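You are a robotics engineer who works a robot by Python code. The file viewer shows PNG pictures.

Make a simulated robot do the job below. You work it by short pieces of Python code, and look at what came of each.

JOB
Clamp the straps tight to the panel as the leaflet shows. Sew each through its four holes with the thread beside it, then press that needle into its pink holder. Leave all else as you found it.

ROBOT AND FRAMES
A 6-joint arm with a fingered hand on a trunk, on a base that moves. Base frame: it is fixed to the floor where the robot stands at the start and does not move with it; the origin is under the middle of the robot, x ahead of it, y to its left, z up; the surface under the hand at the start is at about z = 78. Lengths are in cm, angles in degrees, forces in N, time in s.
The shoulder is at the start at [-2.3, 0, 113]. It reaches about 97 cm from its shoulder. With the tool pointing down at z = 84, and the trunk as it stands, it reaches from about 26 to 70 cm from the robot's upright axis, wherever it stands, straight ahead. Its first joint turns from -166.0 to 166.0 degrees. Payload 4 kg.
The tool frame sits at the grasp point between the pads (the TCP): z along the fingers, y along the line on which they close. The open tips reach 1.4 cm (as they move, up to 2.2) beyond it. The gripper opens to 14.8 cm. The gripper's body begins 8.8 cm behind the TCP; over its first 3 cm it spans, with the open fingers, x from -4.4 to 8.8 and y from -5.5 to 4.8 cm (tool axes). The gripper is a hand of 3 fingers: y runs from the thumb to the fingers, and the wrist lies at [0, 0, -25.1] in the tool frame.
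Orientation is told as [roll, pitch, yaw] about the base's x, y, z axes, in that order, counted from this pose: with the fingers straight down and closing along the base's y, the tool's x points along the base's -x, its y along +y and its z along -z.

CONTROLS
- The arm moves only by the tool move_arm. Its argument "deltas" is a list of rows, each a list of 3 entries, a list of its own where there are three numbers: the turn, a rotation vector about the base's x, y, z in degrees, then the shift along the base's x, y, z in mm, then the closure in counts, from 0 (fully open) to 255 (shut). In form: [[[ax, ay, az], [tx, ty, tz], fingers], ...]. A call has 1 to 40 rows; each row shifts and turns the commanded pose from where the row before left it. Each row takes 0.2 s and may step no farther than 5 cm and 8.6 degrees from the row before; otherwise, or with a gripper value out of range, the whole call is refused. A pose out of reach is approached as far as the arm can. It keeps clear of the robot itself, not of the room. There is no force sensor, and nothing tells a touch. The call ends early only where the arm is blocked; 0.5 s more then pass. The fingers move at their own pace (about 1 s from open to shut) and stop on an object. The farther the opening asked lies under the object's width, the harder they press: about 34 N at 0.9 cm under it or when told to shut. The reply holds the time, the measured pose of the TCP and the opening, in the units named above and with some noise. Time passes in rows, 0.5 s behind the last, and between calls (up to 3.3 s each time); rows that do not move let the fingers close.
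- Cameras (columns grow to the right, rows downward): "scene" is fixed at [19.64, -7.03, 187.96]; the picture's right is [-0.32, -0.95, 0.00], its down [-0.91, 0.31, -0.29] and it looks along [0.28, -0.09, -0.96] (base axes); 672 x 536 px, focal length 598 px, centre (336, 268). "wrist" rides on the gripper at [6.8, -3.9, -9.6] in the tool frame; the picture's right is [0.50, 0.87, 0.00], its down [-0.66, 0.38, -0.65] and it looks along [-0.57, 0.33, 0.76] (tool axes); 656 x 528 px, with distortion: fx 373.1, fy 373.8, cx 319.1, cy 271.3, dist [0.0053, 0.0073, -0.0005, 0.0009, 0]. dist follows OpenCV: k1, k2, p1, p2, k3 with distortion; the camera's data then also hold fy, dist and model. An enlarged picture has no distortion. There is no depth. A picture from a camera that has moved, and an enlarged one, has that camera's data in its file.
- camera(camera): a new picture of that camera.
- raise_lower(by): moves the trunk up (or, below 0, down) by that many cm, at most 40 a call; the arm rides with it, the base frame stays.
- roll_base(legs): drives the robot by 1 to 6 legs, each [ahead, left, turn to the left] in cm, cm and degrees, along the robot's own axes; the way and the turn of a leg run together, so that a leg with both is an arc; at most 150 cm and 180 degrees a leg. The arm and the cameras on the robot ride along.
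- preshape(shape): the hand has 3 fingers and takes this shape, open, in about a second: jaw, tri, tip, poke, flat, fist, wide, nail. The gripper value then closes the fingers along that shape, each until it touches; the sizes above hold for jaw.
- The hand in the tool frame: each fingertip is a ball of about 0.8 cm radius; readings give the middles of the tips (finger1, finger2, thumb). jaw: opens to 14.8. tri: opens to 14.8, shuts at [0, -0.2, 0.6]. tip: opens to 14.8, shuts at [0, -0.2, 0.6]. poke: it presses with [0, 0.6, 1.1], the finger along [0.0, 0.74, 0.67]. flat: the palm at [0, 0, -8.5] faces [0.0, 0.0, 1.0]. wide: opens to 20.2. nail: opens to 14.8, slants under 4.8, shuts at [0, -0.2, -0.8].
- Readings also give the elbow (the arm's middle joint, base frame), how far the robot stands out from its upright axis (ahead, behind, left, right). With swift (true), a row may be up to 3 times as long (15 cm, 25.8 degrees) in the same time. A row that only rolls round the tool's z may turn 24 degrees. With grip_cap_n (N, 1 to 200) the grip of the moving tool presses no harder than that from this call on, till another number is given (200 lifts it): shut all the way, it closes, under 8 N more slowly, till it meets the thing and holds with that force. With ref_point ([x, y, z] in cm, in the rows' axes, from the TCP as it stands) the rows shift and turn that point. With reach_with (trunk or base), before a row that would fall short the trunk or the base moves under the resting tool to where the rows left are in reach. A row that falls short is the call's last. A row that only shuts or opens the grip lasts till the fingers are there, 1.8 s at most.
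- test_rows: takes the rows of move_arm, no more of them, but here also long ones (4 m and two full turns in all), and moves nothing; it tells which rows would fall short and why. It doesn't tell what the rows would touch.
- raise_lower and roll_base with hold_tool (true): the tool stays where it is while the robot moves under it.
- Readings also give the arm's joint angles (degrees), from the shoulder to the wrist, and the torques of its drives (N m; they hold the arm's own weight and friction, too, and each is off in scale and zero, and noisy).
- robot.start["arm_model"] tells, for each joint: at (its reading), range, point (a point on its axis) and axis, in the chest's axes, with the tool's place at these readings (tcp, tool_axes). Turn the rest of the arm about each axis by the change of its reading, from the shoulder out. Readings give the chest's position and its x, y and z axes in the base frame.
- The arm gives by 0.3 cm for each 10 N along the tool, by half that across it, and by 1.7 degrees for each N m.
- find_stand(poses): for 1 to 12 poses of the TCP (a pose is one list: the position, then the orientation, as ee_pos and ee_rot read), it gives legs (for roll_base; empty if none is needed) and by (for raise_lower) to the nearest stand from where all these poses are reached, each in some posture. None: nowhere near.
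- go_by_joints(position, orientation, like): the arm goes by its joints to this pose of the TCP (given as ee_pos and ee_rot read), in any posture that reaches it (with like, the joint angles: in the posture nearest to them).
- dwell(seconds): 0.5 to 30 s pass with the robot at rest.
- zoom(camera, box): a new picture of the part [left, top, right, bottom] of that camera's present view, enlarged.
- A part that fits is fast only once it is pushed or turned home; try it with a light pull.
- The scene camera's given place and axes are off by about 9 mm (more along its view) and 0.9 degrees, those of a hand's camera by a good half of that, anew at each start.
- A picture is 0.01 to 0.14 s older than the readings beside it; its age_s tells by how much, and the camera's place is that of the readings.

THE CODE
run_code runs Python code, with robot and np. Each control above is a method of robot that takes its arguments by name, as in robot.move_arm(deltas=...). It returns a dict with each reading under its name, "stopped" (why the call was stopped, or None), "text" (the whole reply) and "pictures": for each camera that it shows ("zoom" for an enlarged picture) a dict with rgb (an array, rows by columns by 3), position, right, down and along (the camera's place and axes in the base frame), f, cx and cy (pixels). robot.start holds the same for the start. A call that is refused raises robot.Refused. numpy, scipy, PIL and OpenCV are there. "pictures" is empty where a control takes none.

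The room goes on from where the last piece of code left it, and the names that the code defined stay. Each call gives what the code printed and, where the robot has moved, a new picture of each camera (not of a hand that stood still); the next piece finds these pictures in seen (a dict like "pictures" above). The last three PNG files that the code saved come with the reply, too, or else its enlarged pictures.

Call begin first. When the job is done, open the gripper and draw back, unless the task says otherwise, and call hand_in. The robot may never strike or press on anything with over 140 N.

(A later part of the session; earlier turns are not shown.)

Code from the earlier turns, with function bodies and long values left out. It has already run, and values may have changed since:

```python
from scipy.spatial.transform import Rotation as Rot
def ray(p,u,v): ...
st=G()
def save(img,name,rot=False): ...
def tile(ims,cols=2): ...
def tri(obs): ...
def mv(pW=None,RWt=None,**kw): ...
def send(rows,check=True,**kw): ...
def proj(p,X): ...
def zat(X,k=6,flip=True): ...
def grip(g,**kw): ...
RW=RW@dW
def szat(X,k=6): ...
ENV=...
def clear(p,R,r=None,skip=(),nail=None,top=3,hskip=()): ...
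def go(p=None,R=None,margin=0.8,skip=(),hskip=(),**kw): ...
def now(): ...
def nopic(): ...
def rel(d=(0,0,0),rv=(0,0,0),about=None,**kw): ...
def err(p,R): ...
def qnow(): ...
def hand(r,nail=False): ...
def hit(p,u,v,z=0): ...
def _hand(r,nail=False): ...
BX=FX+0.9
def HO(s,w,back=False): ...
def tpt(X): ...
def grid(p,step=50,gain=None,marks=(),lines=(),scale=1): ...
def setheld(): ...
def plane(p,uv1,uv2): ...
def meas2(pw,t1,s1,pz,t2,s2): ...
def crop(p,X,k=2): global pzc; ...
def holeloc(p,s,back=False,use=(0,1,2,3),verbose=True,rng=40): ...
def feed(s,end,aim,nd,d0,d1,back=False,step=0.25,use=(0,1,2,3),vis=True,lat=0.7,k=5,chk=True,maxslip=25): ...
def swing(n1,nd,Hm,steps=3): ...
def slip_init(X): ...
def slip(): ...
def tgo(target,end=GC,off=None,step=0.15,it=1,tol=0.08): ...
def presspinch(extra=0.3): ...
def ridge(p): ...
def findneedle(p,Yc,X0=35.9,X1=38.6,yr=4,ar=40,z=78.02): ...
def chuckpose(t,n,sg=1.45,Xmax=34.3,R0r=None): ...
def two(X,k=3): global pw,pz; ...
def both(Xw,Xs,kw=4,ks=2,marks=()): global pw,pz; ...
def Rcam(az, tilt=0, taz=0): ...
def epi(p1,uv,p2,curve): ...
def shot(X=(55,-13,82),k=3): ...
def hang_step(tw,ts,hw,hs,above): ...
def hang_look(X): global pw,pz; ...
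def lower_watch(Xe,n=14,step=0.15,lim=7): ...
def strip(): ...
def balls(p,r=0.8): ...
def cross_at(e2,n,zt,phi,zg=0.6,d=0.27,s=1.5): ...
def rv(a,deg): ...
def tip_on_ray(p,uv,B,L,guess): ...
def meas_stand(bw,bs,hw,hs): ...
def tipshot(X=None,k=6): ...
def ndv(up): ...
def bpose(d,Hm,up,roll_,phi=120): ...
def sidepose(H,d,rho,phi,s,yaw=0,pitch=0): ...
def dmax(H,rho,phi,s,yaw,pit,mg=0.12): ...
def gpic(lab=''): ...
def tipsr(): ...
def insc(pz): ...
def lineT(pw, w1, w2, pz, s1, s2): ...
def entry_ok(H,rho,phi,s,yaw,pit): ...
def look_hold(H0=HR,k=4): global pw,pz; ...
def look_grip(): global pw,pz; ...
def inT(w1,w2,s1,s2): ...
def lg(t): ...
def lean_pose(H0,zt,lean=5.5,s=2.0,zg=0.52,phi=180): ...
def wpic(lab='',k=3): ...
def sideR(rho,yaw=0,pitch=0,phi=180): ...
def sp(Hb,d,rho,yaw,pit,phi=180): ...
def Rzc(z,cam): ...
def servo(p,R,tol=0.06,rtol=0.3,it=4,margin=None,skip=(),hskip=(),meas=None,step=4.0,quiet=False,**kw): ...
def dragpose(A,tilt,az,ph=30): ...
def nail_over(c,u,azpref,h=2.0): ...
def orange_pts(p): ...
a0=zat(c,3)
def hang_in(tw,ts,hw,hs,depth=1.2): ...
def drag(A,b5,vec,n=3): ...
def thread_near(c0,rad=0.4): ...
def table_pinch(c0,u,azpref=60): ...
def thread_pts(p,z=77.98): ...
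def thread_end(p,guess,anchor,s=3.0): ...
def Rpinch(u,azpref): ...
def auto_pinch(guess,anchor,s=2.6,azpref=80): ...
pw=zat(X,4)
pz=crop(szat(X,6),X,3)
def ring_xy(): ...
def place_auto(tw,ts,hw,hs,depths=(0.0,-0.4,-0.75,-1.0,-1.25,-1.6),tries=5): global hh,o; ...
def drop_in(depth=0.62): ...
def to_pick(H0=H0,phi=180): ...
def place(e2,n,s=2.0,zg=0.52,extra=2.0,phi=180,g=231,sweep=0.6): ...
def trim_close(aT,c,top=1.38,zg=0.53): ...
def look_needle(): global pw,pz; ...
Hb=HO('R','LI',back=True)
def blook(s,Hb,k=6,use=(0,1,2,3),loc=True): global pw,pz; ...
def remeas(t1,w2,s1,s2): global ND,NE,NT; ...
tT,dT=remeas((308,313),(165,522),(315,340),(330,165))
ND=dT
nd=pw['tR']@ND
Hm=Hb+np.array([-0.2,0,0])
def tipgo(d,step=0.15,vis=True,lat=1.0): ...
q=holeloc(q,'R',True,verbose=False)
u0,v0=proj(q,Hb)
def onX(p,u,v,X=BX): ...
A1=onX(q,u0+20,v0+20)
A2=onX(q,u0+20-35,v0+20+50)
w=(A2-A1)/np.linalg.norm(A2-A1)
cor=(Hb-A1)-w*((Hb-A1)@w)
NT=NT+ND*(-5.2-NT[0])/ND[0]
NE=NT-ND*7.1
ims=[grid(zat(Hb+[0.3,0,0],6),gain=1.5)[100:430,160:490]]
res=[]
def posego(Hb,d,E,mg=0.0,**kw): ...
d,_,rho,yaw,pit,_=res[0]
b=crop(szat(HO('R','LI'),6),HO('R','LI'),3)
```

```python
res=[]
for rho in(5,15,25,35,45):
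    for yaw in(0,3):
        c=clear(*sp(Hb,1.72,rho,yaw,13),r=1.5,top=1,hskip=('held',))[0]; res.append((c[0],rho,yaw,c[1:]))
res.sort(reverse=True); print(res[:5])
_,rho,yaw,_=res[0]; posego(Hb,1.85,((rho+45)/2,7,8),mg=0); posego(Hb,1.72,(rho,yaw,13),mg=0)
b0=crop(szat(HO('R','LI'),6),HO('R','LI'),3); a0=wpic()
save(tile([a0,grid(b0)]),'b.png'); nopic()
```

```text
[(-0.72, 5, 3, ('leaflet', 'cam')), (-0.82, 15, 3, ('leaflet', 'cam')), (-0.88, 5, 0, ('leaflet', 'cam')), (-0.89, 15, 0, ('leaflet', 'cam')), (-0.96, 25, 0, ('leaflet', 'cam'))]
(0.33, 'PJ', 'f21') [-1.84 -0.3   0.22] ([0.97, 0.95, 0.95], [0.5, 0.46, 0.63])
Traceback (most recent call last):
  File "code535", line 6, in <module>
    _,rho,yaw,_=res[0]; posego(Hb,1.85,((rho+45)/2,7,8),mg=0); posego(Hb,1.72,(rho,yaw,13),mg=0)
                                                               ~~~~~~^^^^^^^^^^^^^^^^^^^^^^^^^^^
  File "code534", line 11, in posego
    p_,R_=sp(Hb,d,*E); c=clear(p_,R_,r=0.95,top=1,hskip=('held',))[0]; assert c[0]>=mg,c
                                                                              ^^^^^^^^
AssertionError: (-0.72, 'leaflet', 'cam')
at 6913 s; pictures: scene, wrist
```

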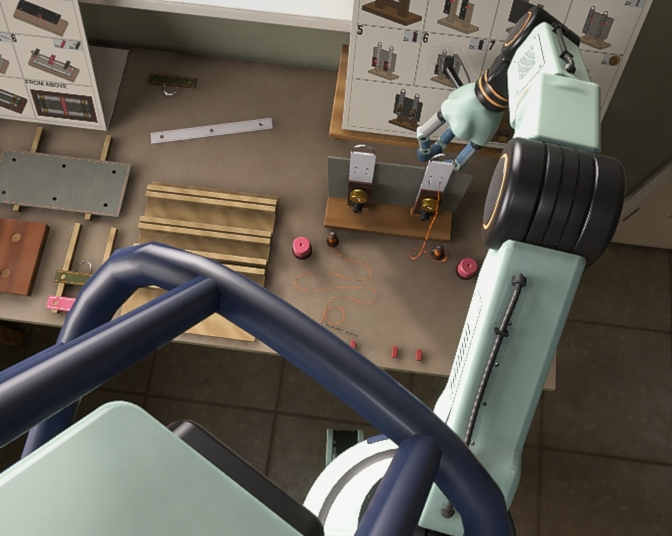

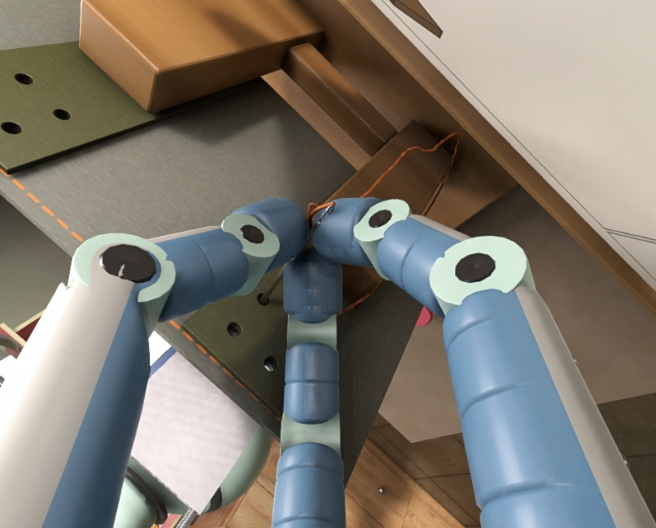

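```python
import inspect
now(); print(st.tp, st.g, tipsr()); blook('R',Hb); print(NT,ND,NE,feed.off)
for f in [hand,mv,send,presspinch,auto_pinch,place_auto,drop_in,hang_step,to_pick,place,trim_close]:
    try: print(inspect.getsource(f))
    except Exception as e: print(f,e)
print(ENV)
```

```text
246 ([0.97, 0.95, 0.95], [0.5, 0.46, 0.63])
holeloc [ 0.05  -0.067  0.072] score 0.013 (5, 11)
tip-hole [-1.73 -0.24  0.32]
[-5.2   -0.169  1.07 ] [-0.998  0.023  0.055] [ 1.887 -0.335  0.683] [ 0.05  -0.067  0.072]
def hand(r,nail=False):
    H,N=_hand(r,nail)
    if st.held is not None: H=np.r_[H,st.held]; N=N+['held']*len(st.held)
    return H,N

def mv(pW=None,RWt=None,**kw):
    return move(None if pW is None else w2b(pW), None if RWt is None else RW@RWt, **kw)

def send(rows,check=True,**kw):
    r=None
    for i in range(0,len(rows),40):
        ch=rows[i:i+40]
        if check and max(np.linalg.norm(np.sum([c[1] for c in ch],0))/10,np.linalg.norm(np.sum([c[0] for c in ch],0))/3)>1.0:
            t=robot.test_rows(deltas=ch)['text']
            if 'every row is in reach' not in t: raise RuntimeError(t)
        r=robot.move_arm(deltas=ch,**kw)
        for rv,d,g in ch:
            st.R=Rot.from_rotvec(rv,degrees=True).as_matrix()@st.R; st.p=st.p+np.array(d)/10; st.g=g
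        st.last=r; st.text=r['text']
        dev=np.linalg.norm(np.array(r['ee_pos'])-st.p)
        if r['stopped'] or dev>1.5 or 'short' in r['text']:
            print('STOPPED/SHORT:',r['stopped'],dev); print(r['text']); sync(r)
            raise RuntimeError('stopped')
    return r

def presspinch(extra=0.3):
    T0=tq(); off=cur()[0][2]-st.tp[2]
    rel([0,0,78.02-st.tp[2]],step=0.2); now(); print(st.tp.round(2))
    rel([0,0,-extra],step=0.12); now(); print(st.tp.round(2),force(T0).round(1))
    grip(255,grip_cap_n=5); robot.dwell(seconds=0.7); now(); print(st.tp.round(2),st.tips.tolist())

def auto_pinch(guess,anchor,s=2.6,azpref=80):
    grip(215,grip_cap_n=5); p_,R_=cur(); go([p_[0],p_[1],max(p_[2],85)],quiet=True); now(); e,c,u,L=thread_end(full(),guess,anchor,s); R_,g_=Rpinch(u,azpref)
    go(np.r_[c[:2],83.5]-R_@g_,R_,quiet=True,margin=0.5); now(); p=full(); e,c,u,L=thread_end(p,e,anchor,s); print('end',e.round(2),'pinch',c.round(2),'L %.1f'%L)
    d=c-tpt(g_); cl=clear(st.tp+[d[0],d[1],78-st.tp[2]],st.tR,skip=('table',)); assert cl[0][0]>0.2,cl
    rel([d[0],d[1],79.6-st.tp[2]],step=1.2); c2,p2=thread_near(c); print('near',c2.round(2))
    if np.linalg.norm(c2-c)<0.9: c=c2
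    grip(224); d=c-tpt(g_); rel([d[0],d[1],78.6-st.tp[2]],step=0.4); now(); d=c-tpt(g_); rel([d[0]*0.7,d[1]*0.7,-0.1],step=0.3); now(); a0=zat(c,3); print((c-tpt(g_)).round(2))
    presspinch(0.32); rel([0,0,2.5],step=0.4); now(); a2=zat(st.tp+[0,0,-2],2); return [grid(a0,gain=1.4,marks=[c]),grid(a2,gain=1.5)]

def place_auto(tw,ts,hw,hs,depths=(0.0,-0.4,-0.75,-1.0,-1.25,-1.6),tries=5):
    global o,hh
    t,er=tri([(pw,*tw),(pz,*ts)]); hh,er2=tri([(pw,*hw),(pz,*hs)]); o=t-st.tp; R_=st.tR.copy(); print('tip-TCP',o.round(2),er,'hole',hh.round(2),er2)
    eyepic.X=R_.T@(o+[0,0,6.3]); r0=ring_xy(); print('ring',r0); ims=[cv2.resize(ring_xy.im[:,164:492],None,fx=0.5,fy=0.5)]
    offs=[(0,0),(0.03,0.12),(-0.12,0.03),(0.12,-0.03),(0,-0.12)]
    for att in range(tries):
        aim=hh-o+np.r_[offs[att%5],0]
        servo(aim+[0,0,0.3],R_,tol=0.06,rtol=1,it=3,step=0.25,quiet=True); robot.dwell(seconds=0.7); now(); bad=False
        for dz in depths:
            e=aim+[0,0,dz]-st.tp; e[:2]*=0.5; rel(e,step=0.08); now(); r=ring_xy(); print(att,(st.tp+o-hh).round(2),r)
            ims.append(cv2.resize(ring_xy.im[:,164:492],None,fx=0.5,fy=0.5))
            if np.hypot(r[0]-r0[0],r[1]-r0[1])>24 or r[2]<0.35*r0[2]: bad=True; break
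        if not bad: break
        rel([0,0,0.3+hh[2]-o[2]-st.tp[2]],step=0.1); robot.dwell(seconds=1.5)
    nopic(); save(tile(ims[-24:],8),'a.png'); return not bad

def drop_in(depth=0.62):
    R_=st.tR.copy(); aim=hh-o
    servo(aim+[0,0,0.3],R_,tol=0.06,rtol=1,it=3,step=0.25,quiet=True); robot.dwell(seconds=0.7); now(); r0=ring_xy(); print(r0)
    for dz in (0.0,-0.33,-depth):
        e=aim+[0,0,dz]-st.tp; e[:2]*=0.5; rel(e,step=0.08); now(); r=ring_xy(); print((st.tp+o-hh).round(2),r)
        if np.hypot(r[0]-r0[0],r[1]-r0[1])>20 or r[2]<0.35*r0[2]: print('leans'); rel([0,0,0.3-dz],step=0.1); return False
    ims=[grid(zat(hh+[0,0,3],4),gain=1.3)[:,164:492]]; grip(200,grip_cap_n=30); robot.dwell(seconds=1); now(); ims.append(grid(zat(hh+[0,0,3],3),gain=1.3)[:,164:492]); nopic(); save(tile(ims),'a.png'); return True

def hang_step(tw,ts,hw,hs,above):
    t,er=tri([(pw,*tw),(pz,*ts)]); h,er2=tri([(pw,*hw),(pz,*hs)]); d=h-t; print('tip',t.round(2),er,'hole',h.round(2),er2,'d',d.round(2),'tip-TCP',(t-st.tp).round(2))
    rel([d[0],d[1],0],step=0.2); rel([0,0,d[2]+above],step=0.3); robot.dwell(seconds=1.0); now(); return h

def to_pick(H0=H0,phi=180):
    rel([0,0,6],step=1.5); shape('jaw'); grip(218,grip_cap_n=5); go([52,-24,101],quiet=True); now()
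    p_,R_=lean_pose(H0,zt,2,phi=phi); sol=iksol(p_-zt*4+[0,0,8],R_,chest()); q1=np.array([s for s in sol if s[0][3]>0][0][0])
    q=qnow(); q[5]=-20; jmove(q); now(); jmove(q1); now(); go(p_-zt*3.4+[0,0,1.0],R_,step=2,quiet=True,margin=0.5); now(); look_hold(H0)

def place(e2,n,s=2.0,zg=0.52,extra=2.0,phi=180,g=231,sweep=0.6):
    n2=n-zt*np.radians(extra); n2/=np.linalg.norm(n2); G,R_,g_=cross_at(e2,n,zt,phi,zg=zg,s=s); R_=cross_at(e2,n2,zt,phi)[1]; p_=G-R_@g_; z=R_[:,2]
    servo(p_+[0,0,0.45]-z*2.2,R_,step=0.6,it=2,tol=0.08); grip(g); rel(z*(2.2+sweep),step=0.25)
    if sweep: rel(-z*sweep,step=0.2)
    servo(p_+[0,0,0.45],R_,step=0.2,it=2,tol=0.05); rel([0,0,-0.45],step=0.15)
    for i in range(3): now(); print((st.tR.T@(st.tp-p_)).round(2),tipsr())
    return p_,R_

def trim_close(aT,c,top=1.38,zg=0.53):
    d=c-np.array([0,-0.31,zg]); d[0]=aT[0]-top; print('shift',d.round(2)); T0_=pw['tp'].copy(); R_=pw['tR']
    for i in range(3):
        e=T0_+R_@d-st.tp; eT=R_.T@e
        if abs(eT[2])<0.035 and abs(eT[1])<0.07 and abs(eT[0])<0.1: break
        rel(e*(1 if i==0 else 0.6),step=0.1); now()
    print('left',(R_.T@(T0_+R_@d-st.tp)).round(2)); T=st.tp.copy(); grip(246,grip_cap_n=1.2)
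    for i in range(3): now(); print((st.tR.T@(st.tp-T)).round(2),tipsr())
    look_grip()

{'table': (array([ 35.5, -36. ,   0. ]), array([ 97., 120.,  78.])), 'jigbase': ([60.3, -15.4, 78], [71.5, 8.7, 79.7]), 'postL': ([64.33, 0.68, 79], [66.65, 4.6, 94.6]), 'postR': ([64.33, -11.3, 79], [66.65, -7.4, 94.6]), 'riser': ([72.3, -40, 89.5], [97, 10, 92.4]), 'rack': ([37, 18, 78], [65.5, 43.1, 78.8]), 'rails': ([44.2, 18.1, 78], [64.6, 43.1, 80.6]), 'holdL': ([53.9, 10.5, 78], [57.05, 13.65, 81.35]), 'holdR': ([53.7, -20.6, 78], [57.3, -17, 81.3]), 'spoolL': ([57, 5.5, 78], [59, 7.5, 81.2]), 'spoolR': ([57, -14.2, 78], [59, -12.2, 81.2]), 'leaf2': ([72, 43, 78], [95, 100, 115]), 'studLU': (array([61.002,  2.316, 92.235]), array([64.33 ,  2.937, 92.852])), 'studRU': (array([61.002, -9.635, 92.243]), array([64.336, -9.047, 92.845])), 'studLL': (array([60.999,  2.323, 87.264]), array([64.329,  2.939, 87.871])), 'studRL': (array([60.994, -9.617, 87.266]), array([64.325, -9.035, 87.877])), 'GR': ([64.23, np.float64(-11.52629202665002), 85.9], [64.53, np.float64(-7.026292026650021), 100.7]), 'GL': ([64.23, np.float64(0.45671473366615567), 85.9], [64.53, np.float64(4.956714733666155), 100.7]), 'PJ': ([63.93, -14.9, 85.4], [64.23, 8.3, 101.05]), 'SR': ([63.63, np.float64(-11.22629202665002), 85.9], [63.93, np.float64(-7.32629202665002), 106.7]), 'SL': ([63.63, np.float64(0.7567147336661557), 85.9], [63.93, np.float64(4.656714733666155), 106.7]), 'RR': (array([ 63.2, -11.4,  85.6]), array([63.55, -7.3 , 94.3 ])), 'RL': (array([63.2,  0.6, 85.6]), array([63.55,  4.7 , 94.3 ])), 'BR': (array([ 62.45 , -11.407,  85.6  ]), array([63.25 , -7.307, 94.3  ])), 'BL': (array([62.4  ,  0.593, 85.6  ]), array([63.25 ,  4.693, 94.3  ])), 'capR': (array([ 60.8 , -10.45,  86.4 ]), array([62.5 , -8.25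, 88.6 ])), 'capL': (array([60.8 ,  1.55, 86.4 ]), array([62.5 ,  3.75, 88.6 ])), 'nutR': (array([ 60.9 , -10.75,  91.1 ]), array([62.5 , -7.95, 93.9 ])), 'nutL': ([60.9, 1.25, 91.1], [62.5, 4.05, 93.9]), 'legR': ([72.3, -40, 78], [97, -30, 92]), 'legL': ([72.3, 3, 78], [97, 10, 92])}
at 6918 s; pictures: scene, wrist, z.png, a.png
```

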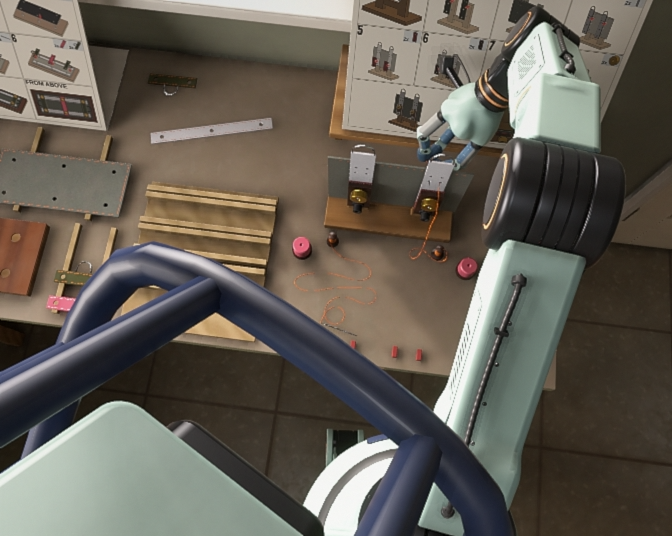

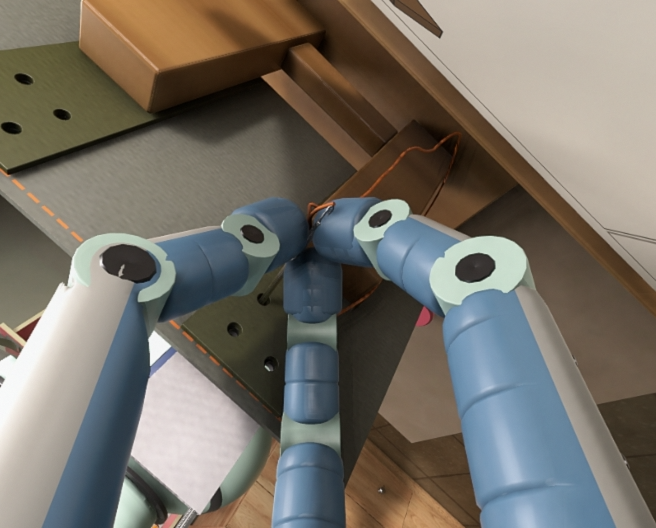

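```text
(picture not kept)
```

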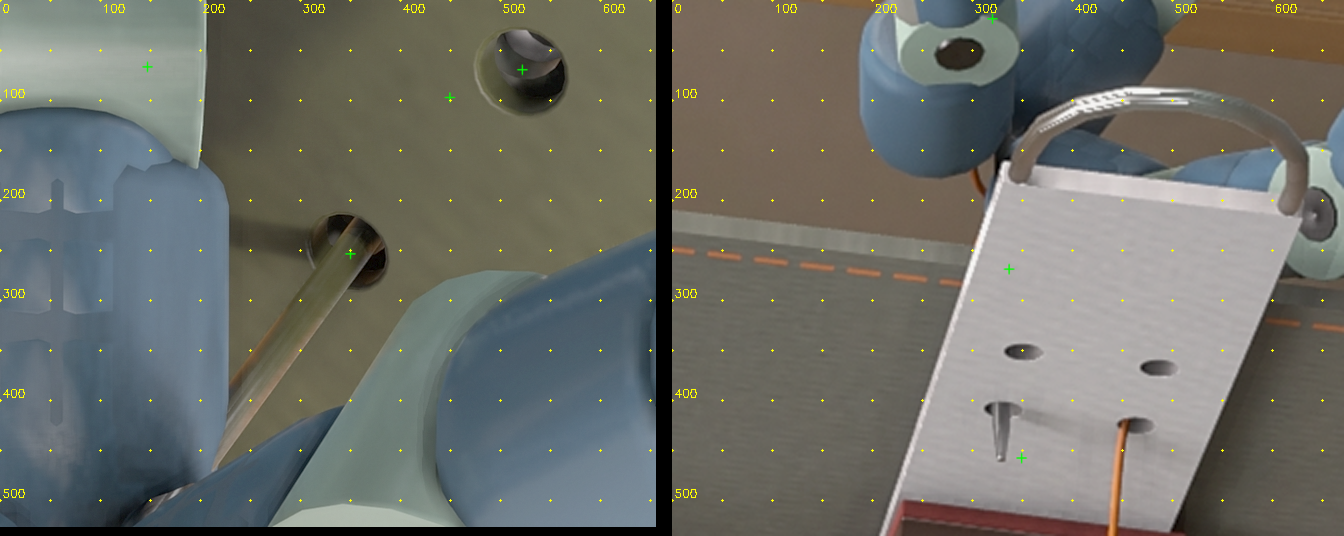

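```python
posego(Hb,1.74,(25,6,11.5),mg=-0.65)
robot.dwell(seconds=0.5)
grip(236,grip_cap_n=2.5); now(); a1=grid(zat(Hb+[2.5,0,-0.5],2.2),gain=1.4); s1=grid(crop(szat(Hb+[-0.5,0,0],6),Hb+[-0.5,0,0],2),gain=1.3)
grip(222); st.held=None; now(); a2=grid(zat(Hb+[2.5,0,-0.5],2.2),gain=1.4); s2=grid(crop(szat(Hb+[-0.5,0,0],6),Hb+[-0.5,0,0],2),gain=1.3)
nopic(); save(tile([a1,s1,a2,s2],2),'a.png')
```

```text
(-0.61, 'leaflet', 'cam') [-1.58 -0.02  0.37] ([0.97, 0.95, 0.95], [0.5, 0.46, 0.63])
at 6927 s; pictures: scene, wrist, z.png, a.png
```

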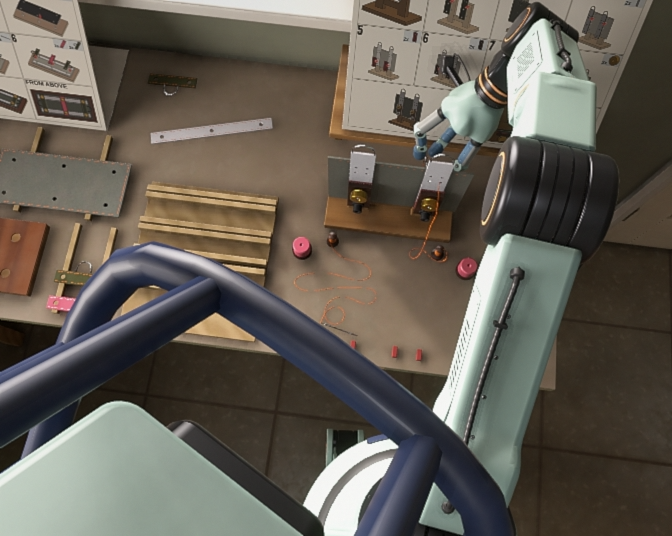

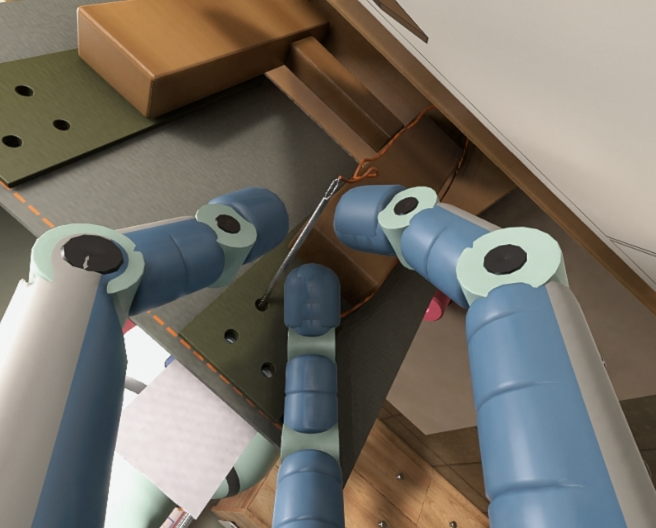

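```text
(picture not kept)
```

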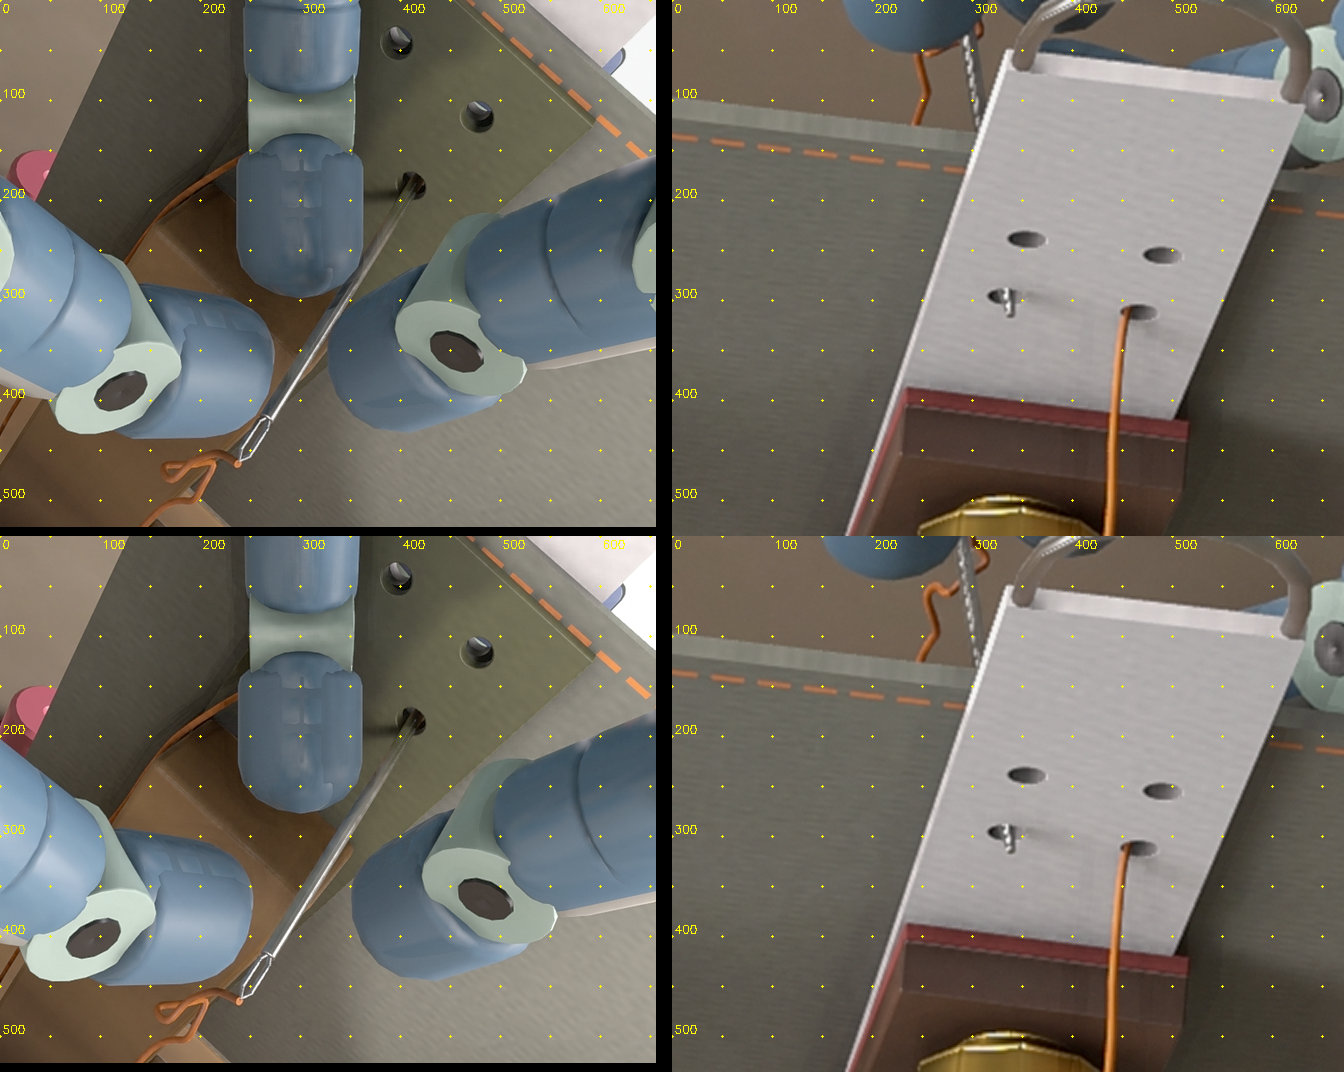

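```python
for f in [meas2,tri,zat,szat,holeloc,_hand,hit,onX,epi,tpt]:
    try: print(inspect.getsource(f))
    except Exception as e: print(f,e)
pw=zat(Hb+[3.5,0,-0.9],2.2); pz=crop(szat(Hb+[4,0,-1.2],6),Hb+[4,0,-1.2],1.5)
nopic(); save(tile([grid(pw,gain=1.4),grid(pz,gain=1.4)]),'a.png')
for X,z in ((71.0,96.0),(69.5,96.3),(68,96.7),(67,97.0),(66.3,97.2)):
    for az in (60,-60,180):
        print(X,az,[(t,)+clear([X,Hb[1],z+0.6],Rcam(az,t,0),r=0.8,top=1)[0] for t in (-10,0,10,20,30)])
```

```text
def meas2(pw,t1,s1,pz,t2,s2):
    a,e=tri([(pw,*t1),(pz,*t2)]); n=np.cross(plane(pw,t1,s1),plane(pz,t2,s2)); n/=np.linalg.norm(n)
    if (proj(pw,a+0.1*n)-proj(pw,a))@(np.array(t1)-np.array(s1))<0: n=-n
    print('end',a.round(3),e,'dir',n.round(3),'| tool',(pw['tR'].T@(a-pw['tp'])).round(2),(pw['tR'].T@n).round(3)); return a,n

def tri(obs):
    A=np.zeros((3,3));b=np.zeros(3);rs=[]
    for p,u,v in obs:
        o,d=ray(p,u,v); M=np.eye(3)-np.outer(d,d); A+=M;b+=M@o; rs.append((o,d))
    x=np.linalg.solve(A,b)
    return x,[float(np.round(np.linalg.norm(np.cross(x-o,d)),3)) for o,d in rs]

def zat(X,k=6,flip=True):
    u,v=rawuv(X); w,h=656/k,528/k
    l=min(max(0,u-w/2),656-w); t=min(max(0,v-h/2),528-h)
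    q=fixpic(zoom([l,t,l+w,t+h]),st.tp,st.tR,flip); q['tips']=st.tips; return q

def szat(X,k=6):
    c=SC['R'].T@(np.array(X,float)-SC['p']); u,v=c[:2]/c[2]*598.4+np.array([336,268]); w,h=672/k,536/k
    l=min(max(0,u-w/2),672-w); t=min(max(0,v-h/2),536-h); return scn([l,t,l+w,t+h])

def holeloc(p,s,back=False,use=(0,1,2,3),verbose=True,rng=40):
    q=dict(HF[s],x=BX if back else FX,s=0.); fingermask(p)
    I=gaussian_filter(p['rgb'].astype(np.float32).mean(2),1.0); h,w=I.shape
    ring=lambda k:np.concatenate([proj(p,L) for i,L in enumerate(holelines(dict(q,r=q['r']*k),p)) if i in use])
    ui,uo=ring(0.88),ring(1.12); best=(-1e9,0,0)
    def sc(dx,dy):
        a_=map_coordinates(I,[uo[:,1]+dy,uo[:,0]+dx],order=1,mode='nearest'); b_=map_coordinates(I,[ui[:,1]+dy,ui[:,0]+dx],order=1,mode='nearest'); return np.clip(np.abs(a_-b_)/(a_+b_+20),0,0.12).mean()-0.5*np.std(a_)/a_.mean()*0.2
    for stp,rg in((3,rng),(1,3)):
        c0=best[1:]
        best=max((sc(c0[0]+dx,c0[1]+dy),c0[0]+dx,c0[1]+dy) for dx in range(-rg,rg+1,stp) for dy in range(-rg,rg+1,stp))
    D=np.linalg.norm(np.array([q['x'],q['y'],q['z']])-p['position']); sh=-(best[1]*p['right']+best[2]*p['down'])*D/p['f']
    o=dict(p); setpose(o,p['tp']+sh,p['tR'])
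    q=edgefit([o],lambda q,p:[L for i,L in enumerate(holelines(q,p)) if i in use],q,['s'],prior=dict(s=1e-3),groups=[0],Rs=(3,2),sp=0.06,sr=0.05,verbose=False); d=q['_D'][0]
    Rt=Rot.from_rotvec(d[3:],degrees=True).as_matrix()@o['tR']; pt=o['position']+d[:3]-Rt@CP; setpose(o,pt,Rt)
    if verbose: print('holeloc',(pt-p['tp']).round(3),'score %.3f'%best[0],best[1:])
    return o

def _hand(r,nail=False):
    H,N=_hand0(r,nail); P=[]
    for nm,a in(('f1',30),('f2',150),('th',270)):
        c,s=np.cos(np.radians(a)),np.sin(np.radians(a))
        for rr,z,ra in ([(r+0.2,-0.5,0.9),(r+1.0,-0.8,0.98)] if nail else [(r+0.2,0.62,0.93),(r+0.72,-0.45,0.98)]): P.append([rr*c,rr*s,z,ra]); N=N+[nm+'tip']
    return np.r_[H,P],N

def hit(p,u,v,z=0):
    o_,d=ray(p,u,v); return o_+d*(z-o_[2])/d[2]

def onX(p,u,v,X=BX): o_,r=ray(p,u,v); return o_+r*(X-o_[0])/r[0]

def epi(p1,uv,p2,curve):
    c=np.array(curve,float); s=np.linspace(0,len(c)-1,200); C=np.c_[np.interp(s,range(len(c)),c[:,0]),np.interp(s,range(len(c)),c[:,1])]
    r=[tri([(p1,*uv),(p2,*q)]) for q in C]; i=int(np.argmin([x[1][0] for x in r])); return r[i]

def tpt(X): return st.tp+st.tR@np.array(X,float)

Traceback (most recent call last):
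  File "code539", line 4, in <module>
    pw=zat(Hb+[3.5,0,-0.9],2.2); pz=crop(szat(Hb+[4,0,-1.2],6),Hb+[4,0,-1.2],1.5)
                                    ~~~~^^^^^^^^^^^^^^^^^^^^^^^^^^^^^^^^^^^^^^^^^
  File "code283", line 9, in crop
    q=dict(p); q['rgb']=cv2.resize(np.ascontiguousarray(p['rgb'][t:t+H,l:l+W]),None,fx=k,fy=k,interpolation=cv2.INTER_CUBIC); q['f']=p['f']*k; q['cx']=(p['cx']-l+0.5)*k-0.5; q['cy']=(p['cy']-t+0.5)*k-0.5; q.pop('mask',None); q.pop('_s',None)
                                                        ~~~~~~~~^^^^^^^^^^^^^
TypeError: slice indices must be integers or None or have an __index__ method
at 6931 s; pictures: 9790_zoom.png, 9791_zoom.png
```

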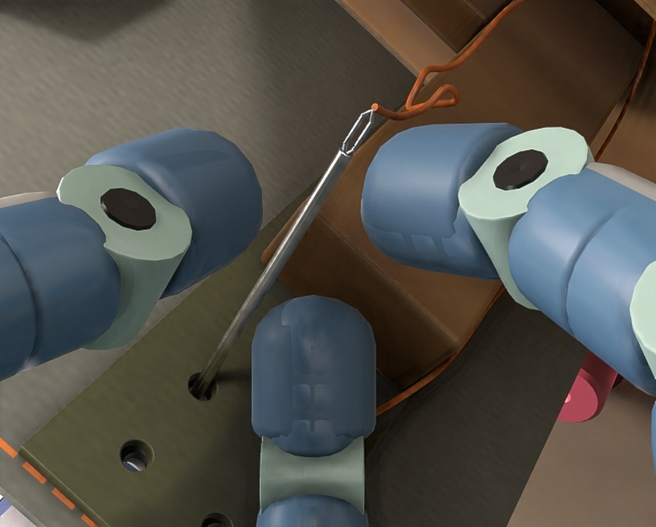

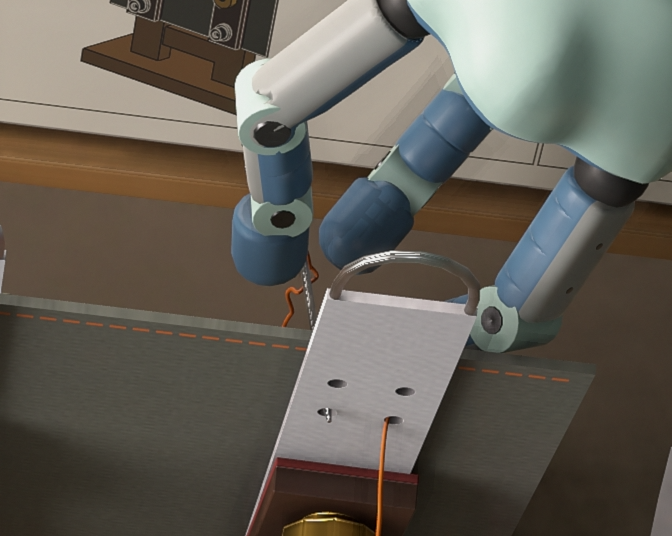

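```python
pz=szat(Hb+[4,0,-1.2],6); pw=zat(Hb+[3.5,0,-0.9],2.2)
npl=plane(pz,(305,262),(313,328))
def onpl(p,u,v,n,o0): o_,r=ray(p,u,v); return o_+r*((o0-o_)@n)/(r@n)
E1=onpl(pw,655-374,527-107,npl,pz['position']); E2=onpl(pw,655-345,527-153,npl,pz['position']); E3=onpl(pw,655-200,527-390,npl,pz['position'])
print(E1.round(2),E2.round(2),E3.round(2),Hb.round(2),np.linalg.norm(E1-Hb))
for X,z in ((70.7,95.8),(69.5,96.2),(68,96.7),(67,97.0),(66.3,97.2)):
    for az in (60,-60,180):
        print(X,az,[(t,)+clear([X,Hb[1],z+0.6],Rcam(az,t,0),r=0.8,top=1)[0] for t in (-10,0,10,20,30)])
print(qnow().round(0)); nopic()
```

```text
[70.04 -7.36 95.71] [69.27 -7.46 95.94] [64.02 -8.22 97.35] [64.53 -8.38 97.53] 5.891545643296818
70.7 60 [(-10, 0.17, 'SR', 'palm'), (0, 1.04, 'leaflet', 'f11'), (10, 0.16, 'leaflet', 'f11'), (20, -1.2, 'leaflet', 'cam'), (30, -4.54, 'leaflet', 'wrist')]
70.7 -60 [(-10, 0.17, 'SR', 'palm'), (0, 1.04, 'leaflet', 'th1'), (10, 0.16, 'leaflet', 'th1'), (20, -1.58, 'leaflet', 'cam'), (30, -4.54, 'leaflet', 'wrist')]
70.7 180 [(-10, 0.17, 'SR', 'palm'), (0, -0.58, 'SR', 'cam'), (10, -0.07, 'SR', 'cam'), (20, -0.62, 'leaflet', 'f21'), (30, -4.54, 'leaflet', 'wrist')]
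69.5 60 [(-10, -0.77, 'SR', 'palm'), (0, 0.83, 'SR', 'palm'), (10, 1.42, 'leaflet', 'f11'), (20, 0.06, 'leaflet', 'cam'), (30, -3.28, 'leaflet', 'wrist')]
69.5 -60 [(-10, -0.77, 'SR', 'palm'), (0, 0.83, 'SR', 'palm'), (10, 1.42, 'leaflet', 'th1'), (20, -0.32, 'leaflet', 'cam'), (30, -3.28, 'leaflet', 'wrist')]
69.5 180 [(-10, -0.77, 'SR', 'palm'), (0, 0.68, 'SR', 'cam'), (10, 0.35, 'SR', 'cam'), (20, 0.64, 'leaflet', 'f21'), (30, -3.28, 'leaflet', 'wrist')]
68 60 [(-10, -0.94, 'SR', 'palm'), (0, -0.66, 'SR', 'palm'), (10, 1.12, 'SR', 'palm'), (20, 1.45, 'postR', 'f2tip'), (30, -1.7, 'leaflet', 'wrist')]
68 -60 [(-10, -0.94, 'SR', 'palm'), (0, -0.66, 'SR', 'palm'), (10, 1.12, 'SR', 'palm'), (20, 1.26, 'leaflet', 'cam'), (30, -1.7, 'leaflet', 'wrist')]
68 180 [(-10, -0.94, 'SR', 'palm'), (0, -0.66, 'SR', 'palm'), (10, 1.12, 'SR', 'palm'), (20, 1.45, 'postR', 'f1tip'), (30, -1.7, 'leaflet', 'wrist')]
67 60 [(-10, -0.87, 'SR', 'f20'), (0, -0.6, 'SR', 'palm'), (10, 0.37, 'SR', 'palm'), (20, 0.86, 'GR', 'f2tip'), (30, -0.67, 'leaflet', 'wrist')]
67 -60 [(-10, -0.87, 'SR', 'f10'), (0, -0.6, 'SR', 'palm'), (10, 0.37, 'SR', 'palm'), (20, 0.86, 'GR', 'f1tip'), (30, -0.67, 'leaflet', 'wrist')]
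67 180 [(-10, -0.87, 'SR', 'th0'), (0, -0.6, 'SR', 'palm'), (10, 0.37, 'SR', 'palm'), (20, 0.86, 'GR', 'f1tip'), (30, -0.67, 'leaflet', 'wrist')]
66.3 60 [(-10, -0.95, 'GR', 'f21'), (0, -0.78, 'GR', 'f21'), (10, -0.21, 'GR', 'f21'), (20, 0.16, 'GR', 'f2tip'), (30, 0.05, 'leaflet', 'wrist')]
66.3 -60 [(-10, -0.95, 'GR', 'f11'), (0, -0.78, 'GR', 'f11'), (10, -0.21, 'GR', 'f11'), (20, 0.16, 'GR', 'f1tip'), (30, 0.05, 'leaflet', 'wrist')]
66.3 180 [(-10, -0.95, 'GR', 'th1'), (0, -0.78, 'GR', 'th1'), (10, -0.21, 'GR', 'th1'), (20, 0.16, 'GR', 'f1tip'), (30, 0.05, 'leaflet', 'wrist')]
[ 9. 47. 73. 23. 77. 71.]
at 6934 s; pictures: z.png
```

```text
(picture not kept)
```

```python
rel(-st.tR[:,2]*2.0+[0,0,0.5],step=0.4); now()
Rp=Rcam(66,8,0); p1=np.array([70.1,-7.36,98.6])
print(clear(p1,Rp),clear(p1-[0,0,2.8],Rp)); go(p1,Rp,margin=-0.3,quiet=True,step=0.6); servo(p1,Rp,it=2,step=0.4)
def bl2(X,k=2.5):
    global pw,pz
    now(); pw=zat(X,k); pz=crop(szat(X,6),X,2); return [grid(pw,gain=1.4,marks=[st.tp,E1,E2,Hb]),grid(pz,gain=1.4,marks=[st.tp,E1,E2])]
ims=bl2(np.array([69,-7.5,96.5])); nopic(); save(tile(ims),'a.png'); print(tipsr())
```

```text
[(1.38, 'leaflet', 'f11'), (3.17, 'SR', 'palm'), (3.21, 'PJ', 'th1')] [(0.26, 'leaflet', 'f11'), (1.62, 'riser', 'f1tip'), (1.75, 'postR', 'f2tip')]
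servo 2 at [70.01 -7.4  98.57] err [0.09 0.04 0.03] [ 0.04 -0.14  0.07] w 1.84
([1.73, 1.73, 1.69], [0.56, 0.64, 0.53])
at 6946 s; pictures: scene, wrist, z.png, a.png
```

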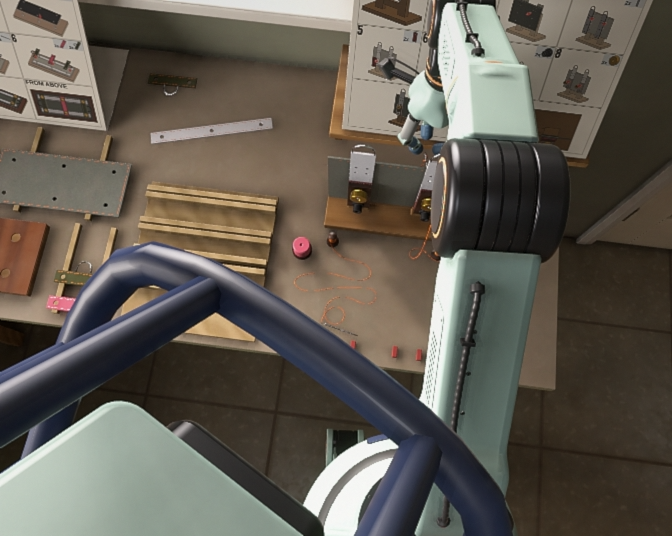

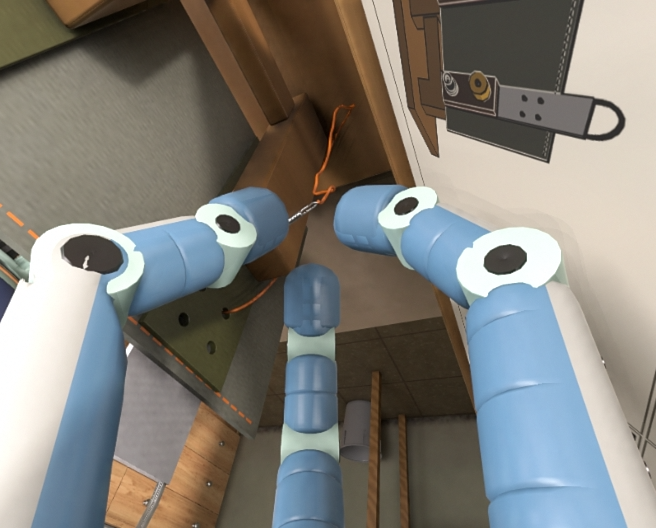

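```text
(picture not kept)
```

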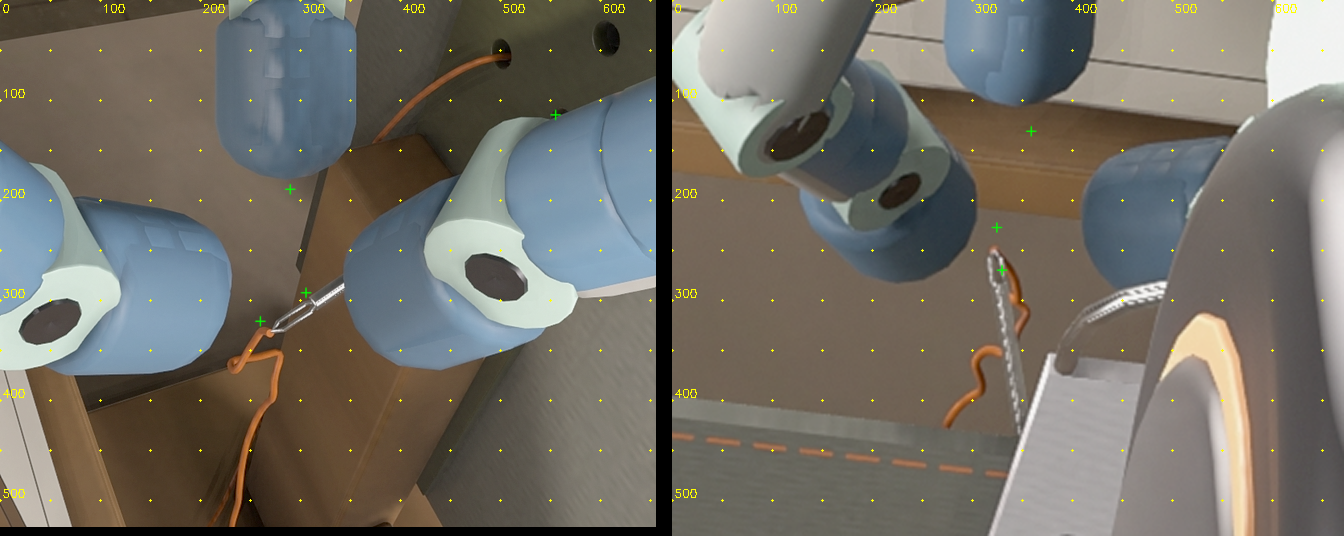

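```python
E1,e=tri([(pw,271,331),(pz,322,250)]); E2,e2=tri([(pw,311,305),(pz,327,285)]); print(E1.round(2),e,E2.round(2),e2)
u=(Hb-E1)/np.linalg.norm(Hb-E1); print(u.round(3))
Rp=Rcam(60+np.degrees(np.arctan2(-u[1],-u[0])),8,0)
p2=E1-u*0.15-Rp[:,2]*(-0.12); print(p2,clear(p2,Rp))
servo(p2-Rp[:,2]*1.6,Rp,it=2,step=0.4); grip(228); rel(Rp[:,2]*1.6,step=0.3); servo(p2,Rp,it=1,step=0.2)
ims=bl2(st.tp+[-0.5,0,0],3); grip(241,grip_cap_n=1.2); ims+=bl2(st.tp+[-0.5,0,0],3); print(tipsr())
nopic(); save(tile(ims,2),'a.png')
```

```text
[69.84 -7.36 95.38] [0.036, 0.036] [69.16 -7.44 95.64] [0.042, 0.042]
[-0.913 -0.175  0.369]
[69.955 -7.33  95.206] [(0.22, 'leaflet', 'f11'), (1.08, 'riser', 'f1tip'), (1.57, 'postR', 'thtip')]
servo 2 at [70.3  -7.29 96.8 ] err [-0.13 -0.04 -0.01] [-0.11  0.11 -0.1 ] w 1.84
servo 1 at [70.03 -7.25 95.22] err [-0.07 -0.08 -0.01] [-0.16  0.16 -0.13] w 1.43
([1.26, 1.2, 1.1], [0.57, 0.59, 0.64])
at 6963 s; pictures: scene, wrist, z.png, a.png
```

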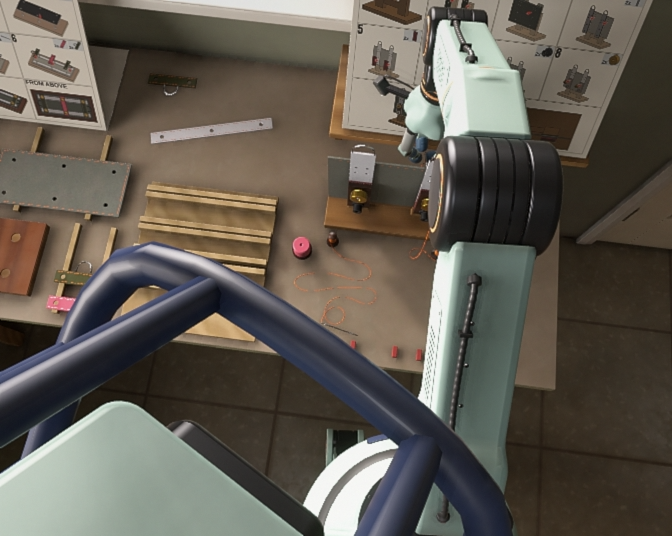

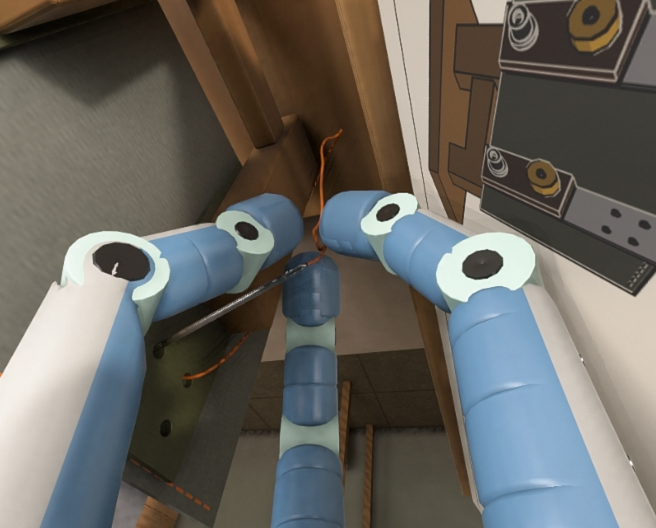

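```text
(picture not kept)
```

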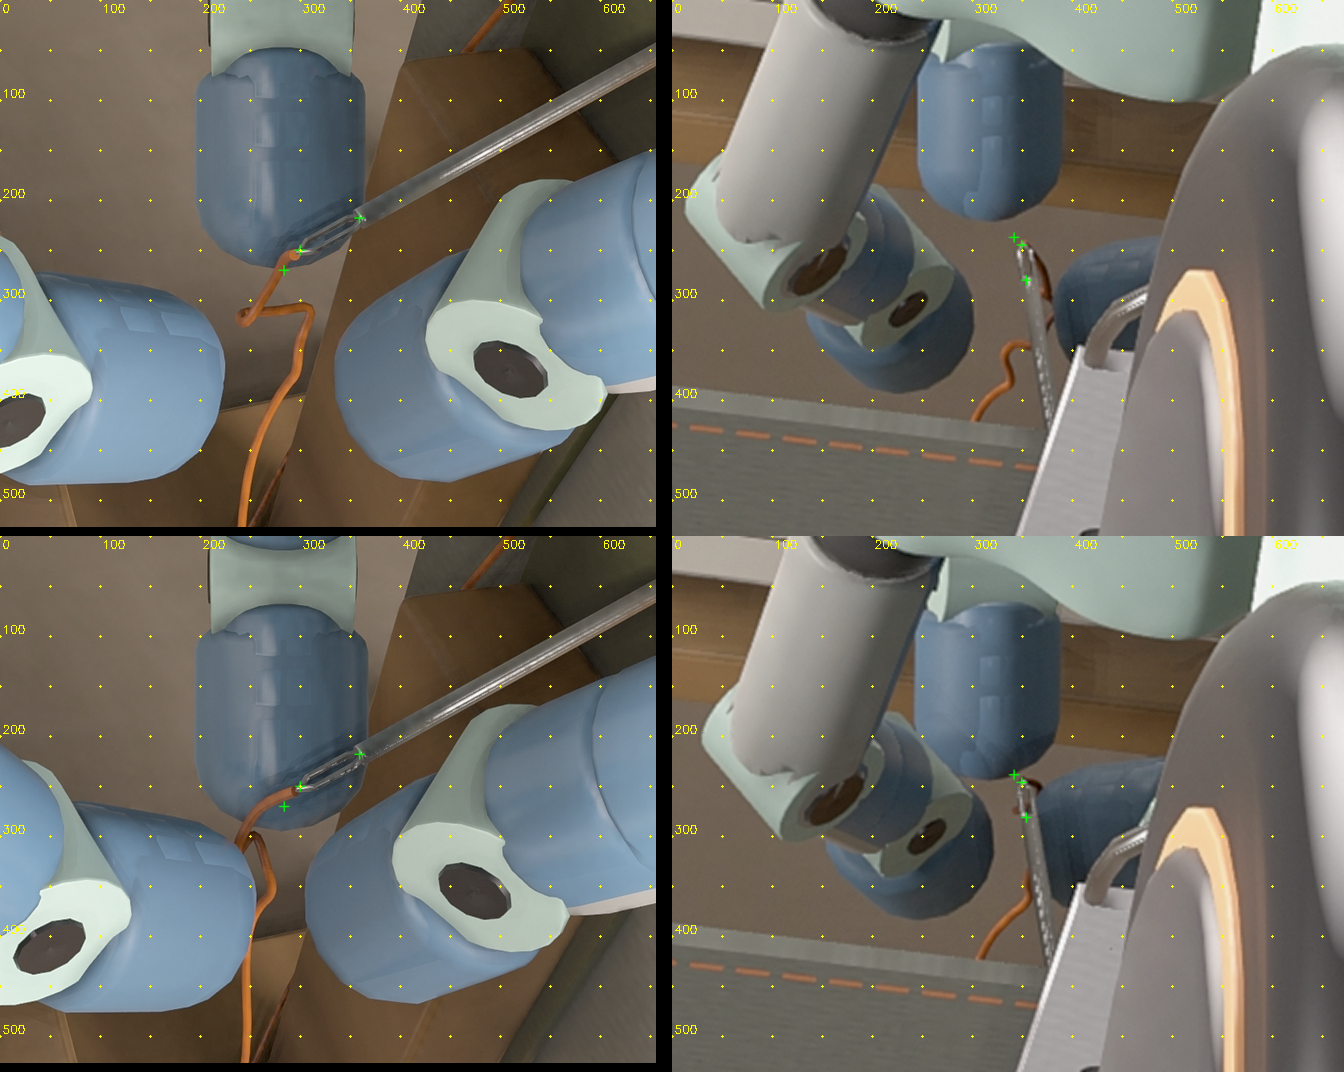

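```python
grip(254,grip_cap_n=1.5); ims=bl2(st.tp+[-1.0,0,0],2)[:1]; print(tipsr())
def pushto(L,pit,yaw,tilt,step=0.15):
    # TCP at distance L from hole along the needle line
    n=np.array([np.cos(np.radians(pit))*np.cos(np.radians(yaw)),np.cos(np.radians(pit))*np.sin(np.radians(yaw)),-np.sin(np.radians(pit))])
    R_=Rcam(60+yaw,tilt,0); p_=Hb+n*L+[0,0,-0.1]; c=clear(p_,R_,top=1)[0]; assert c[0]>-0.05,c
    d,rv_=err(p_,R_); rel(d,rv_,step=step); now(); print(L,(st.tp-p_).round(2),c,tipsr())
print(np.linalg.norm(st.tp-Hb))
pushto(5.55,16,9,9); ims+=bl2(st.tp+[-1.0,0,0],2)[:1]
pushto(5.0,11,7,11); ims+=bl2(st.tp+[-1.0,0,0],2)
nopic(); save(tile(ims,2),'a.png')
```

```text
([0.76, 0.57, 0.46], [0.82, 0.7, 0.61])
6.0664045520162455
5.55 [-0.    0.14 -0.09] (0.96, 'leaflet', 'f11') ([0.76, 0.52, 0.46], [0.82, 0.65, 0.61])
5.0 [-0.13 -0.2   0.16] (1.36, 'leaflet', 'f11') ([0.76, 0.52, 0.46], [0.82, 0.65, 0.61])
at 6974 s; pictures: scene, wrist, z.png, a.png
```

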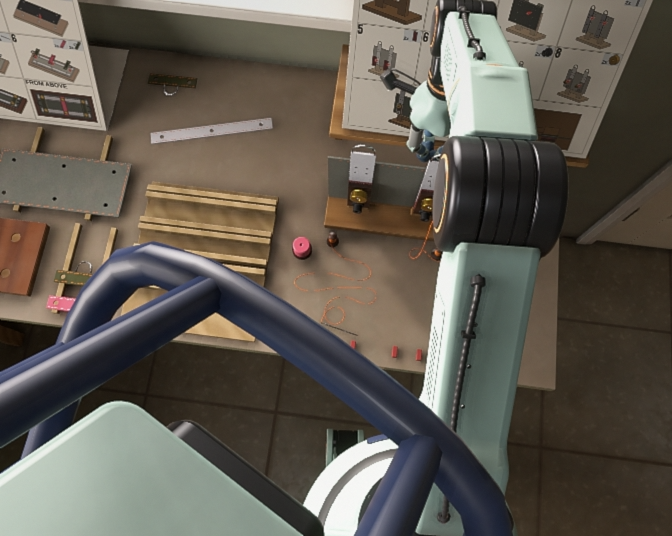

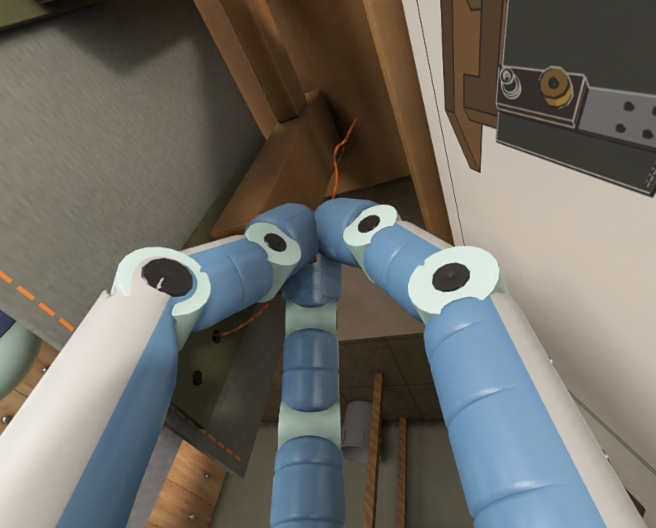

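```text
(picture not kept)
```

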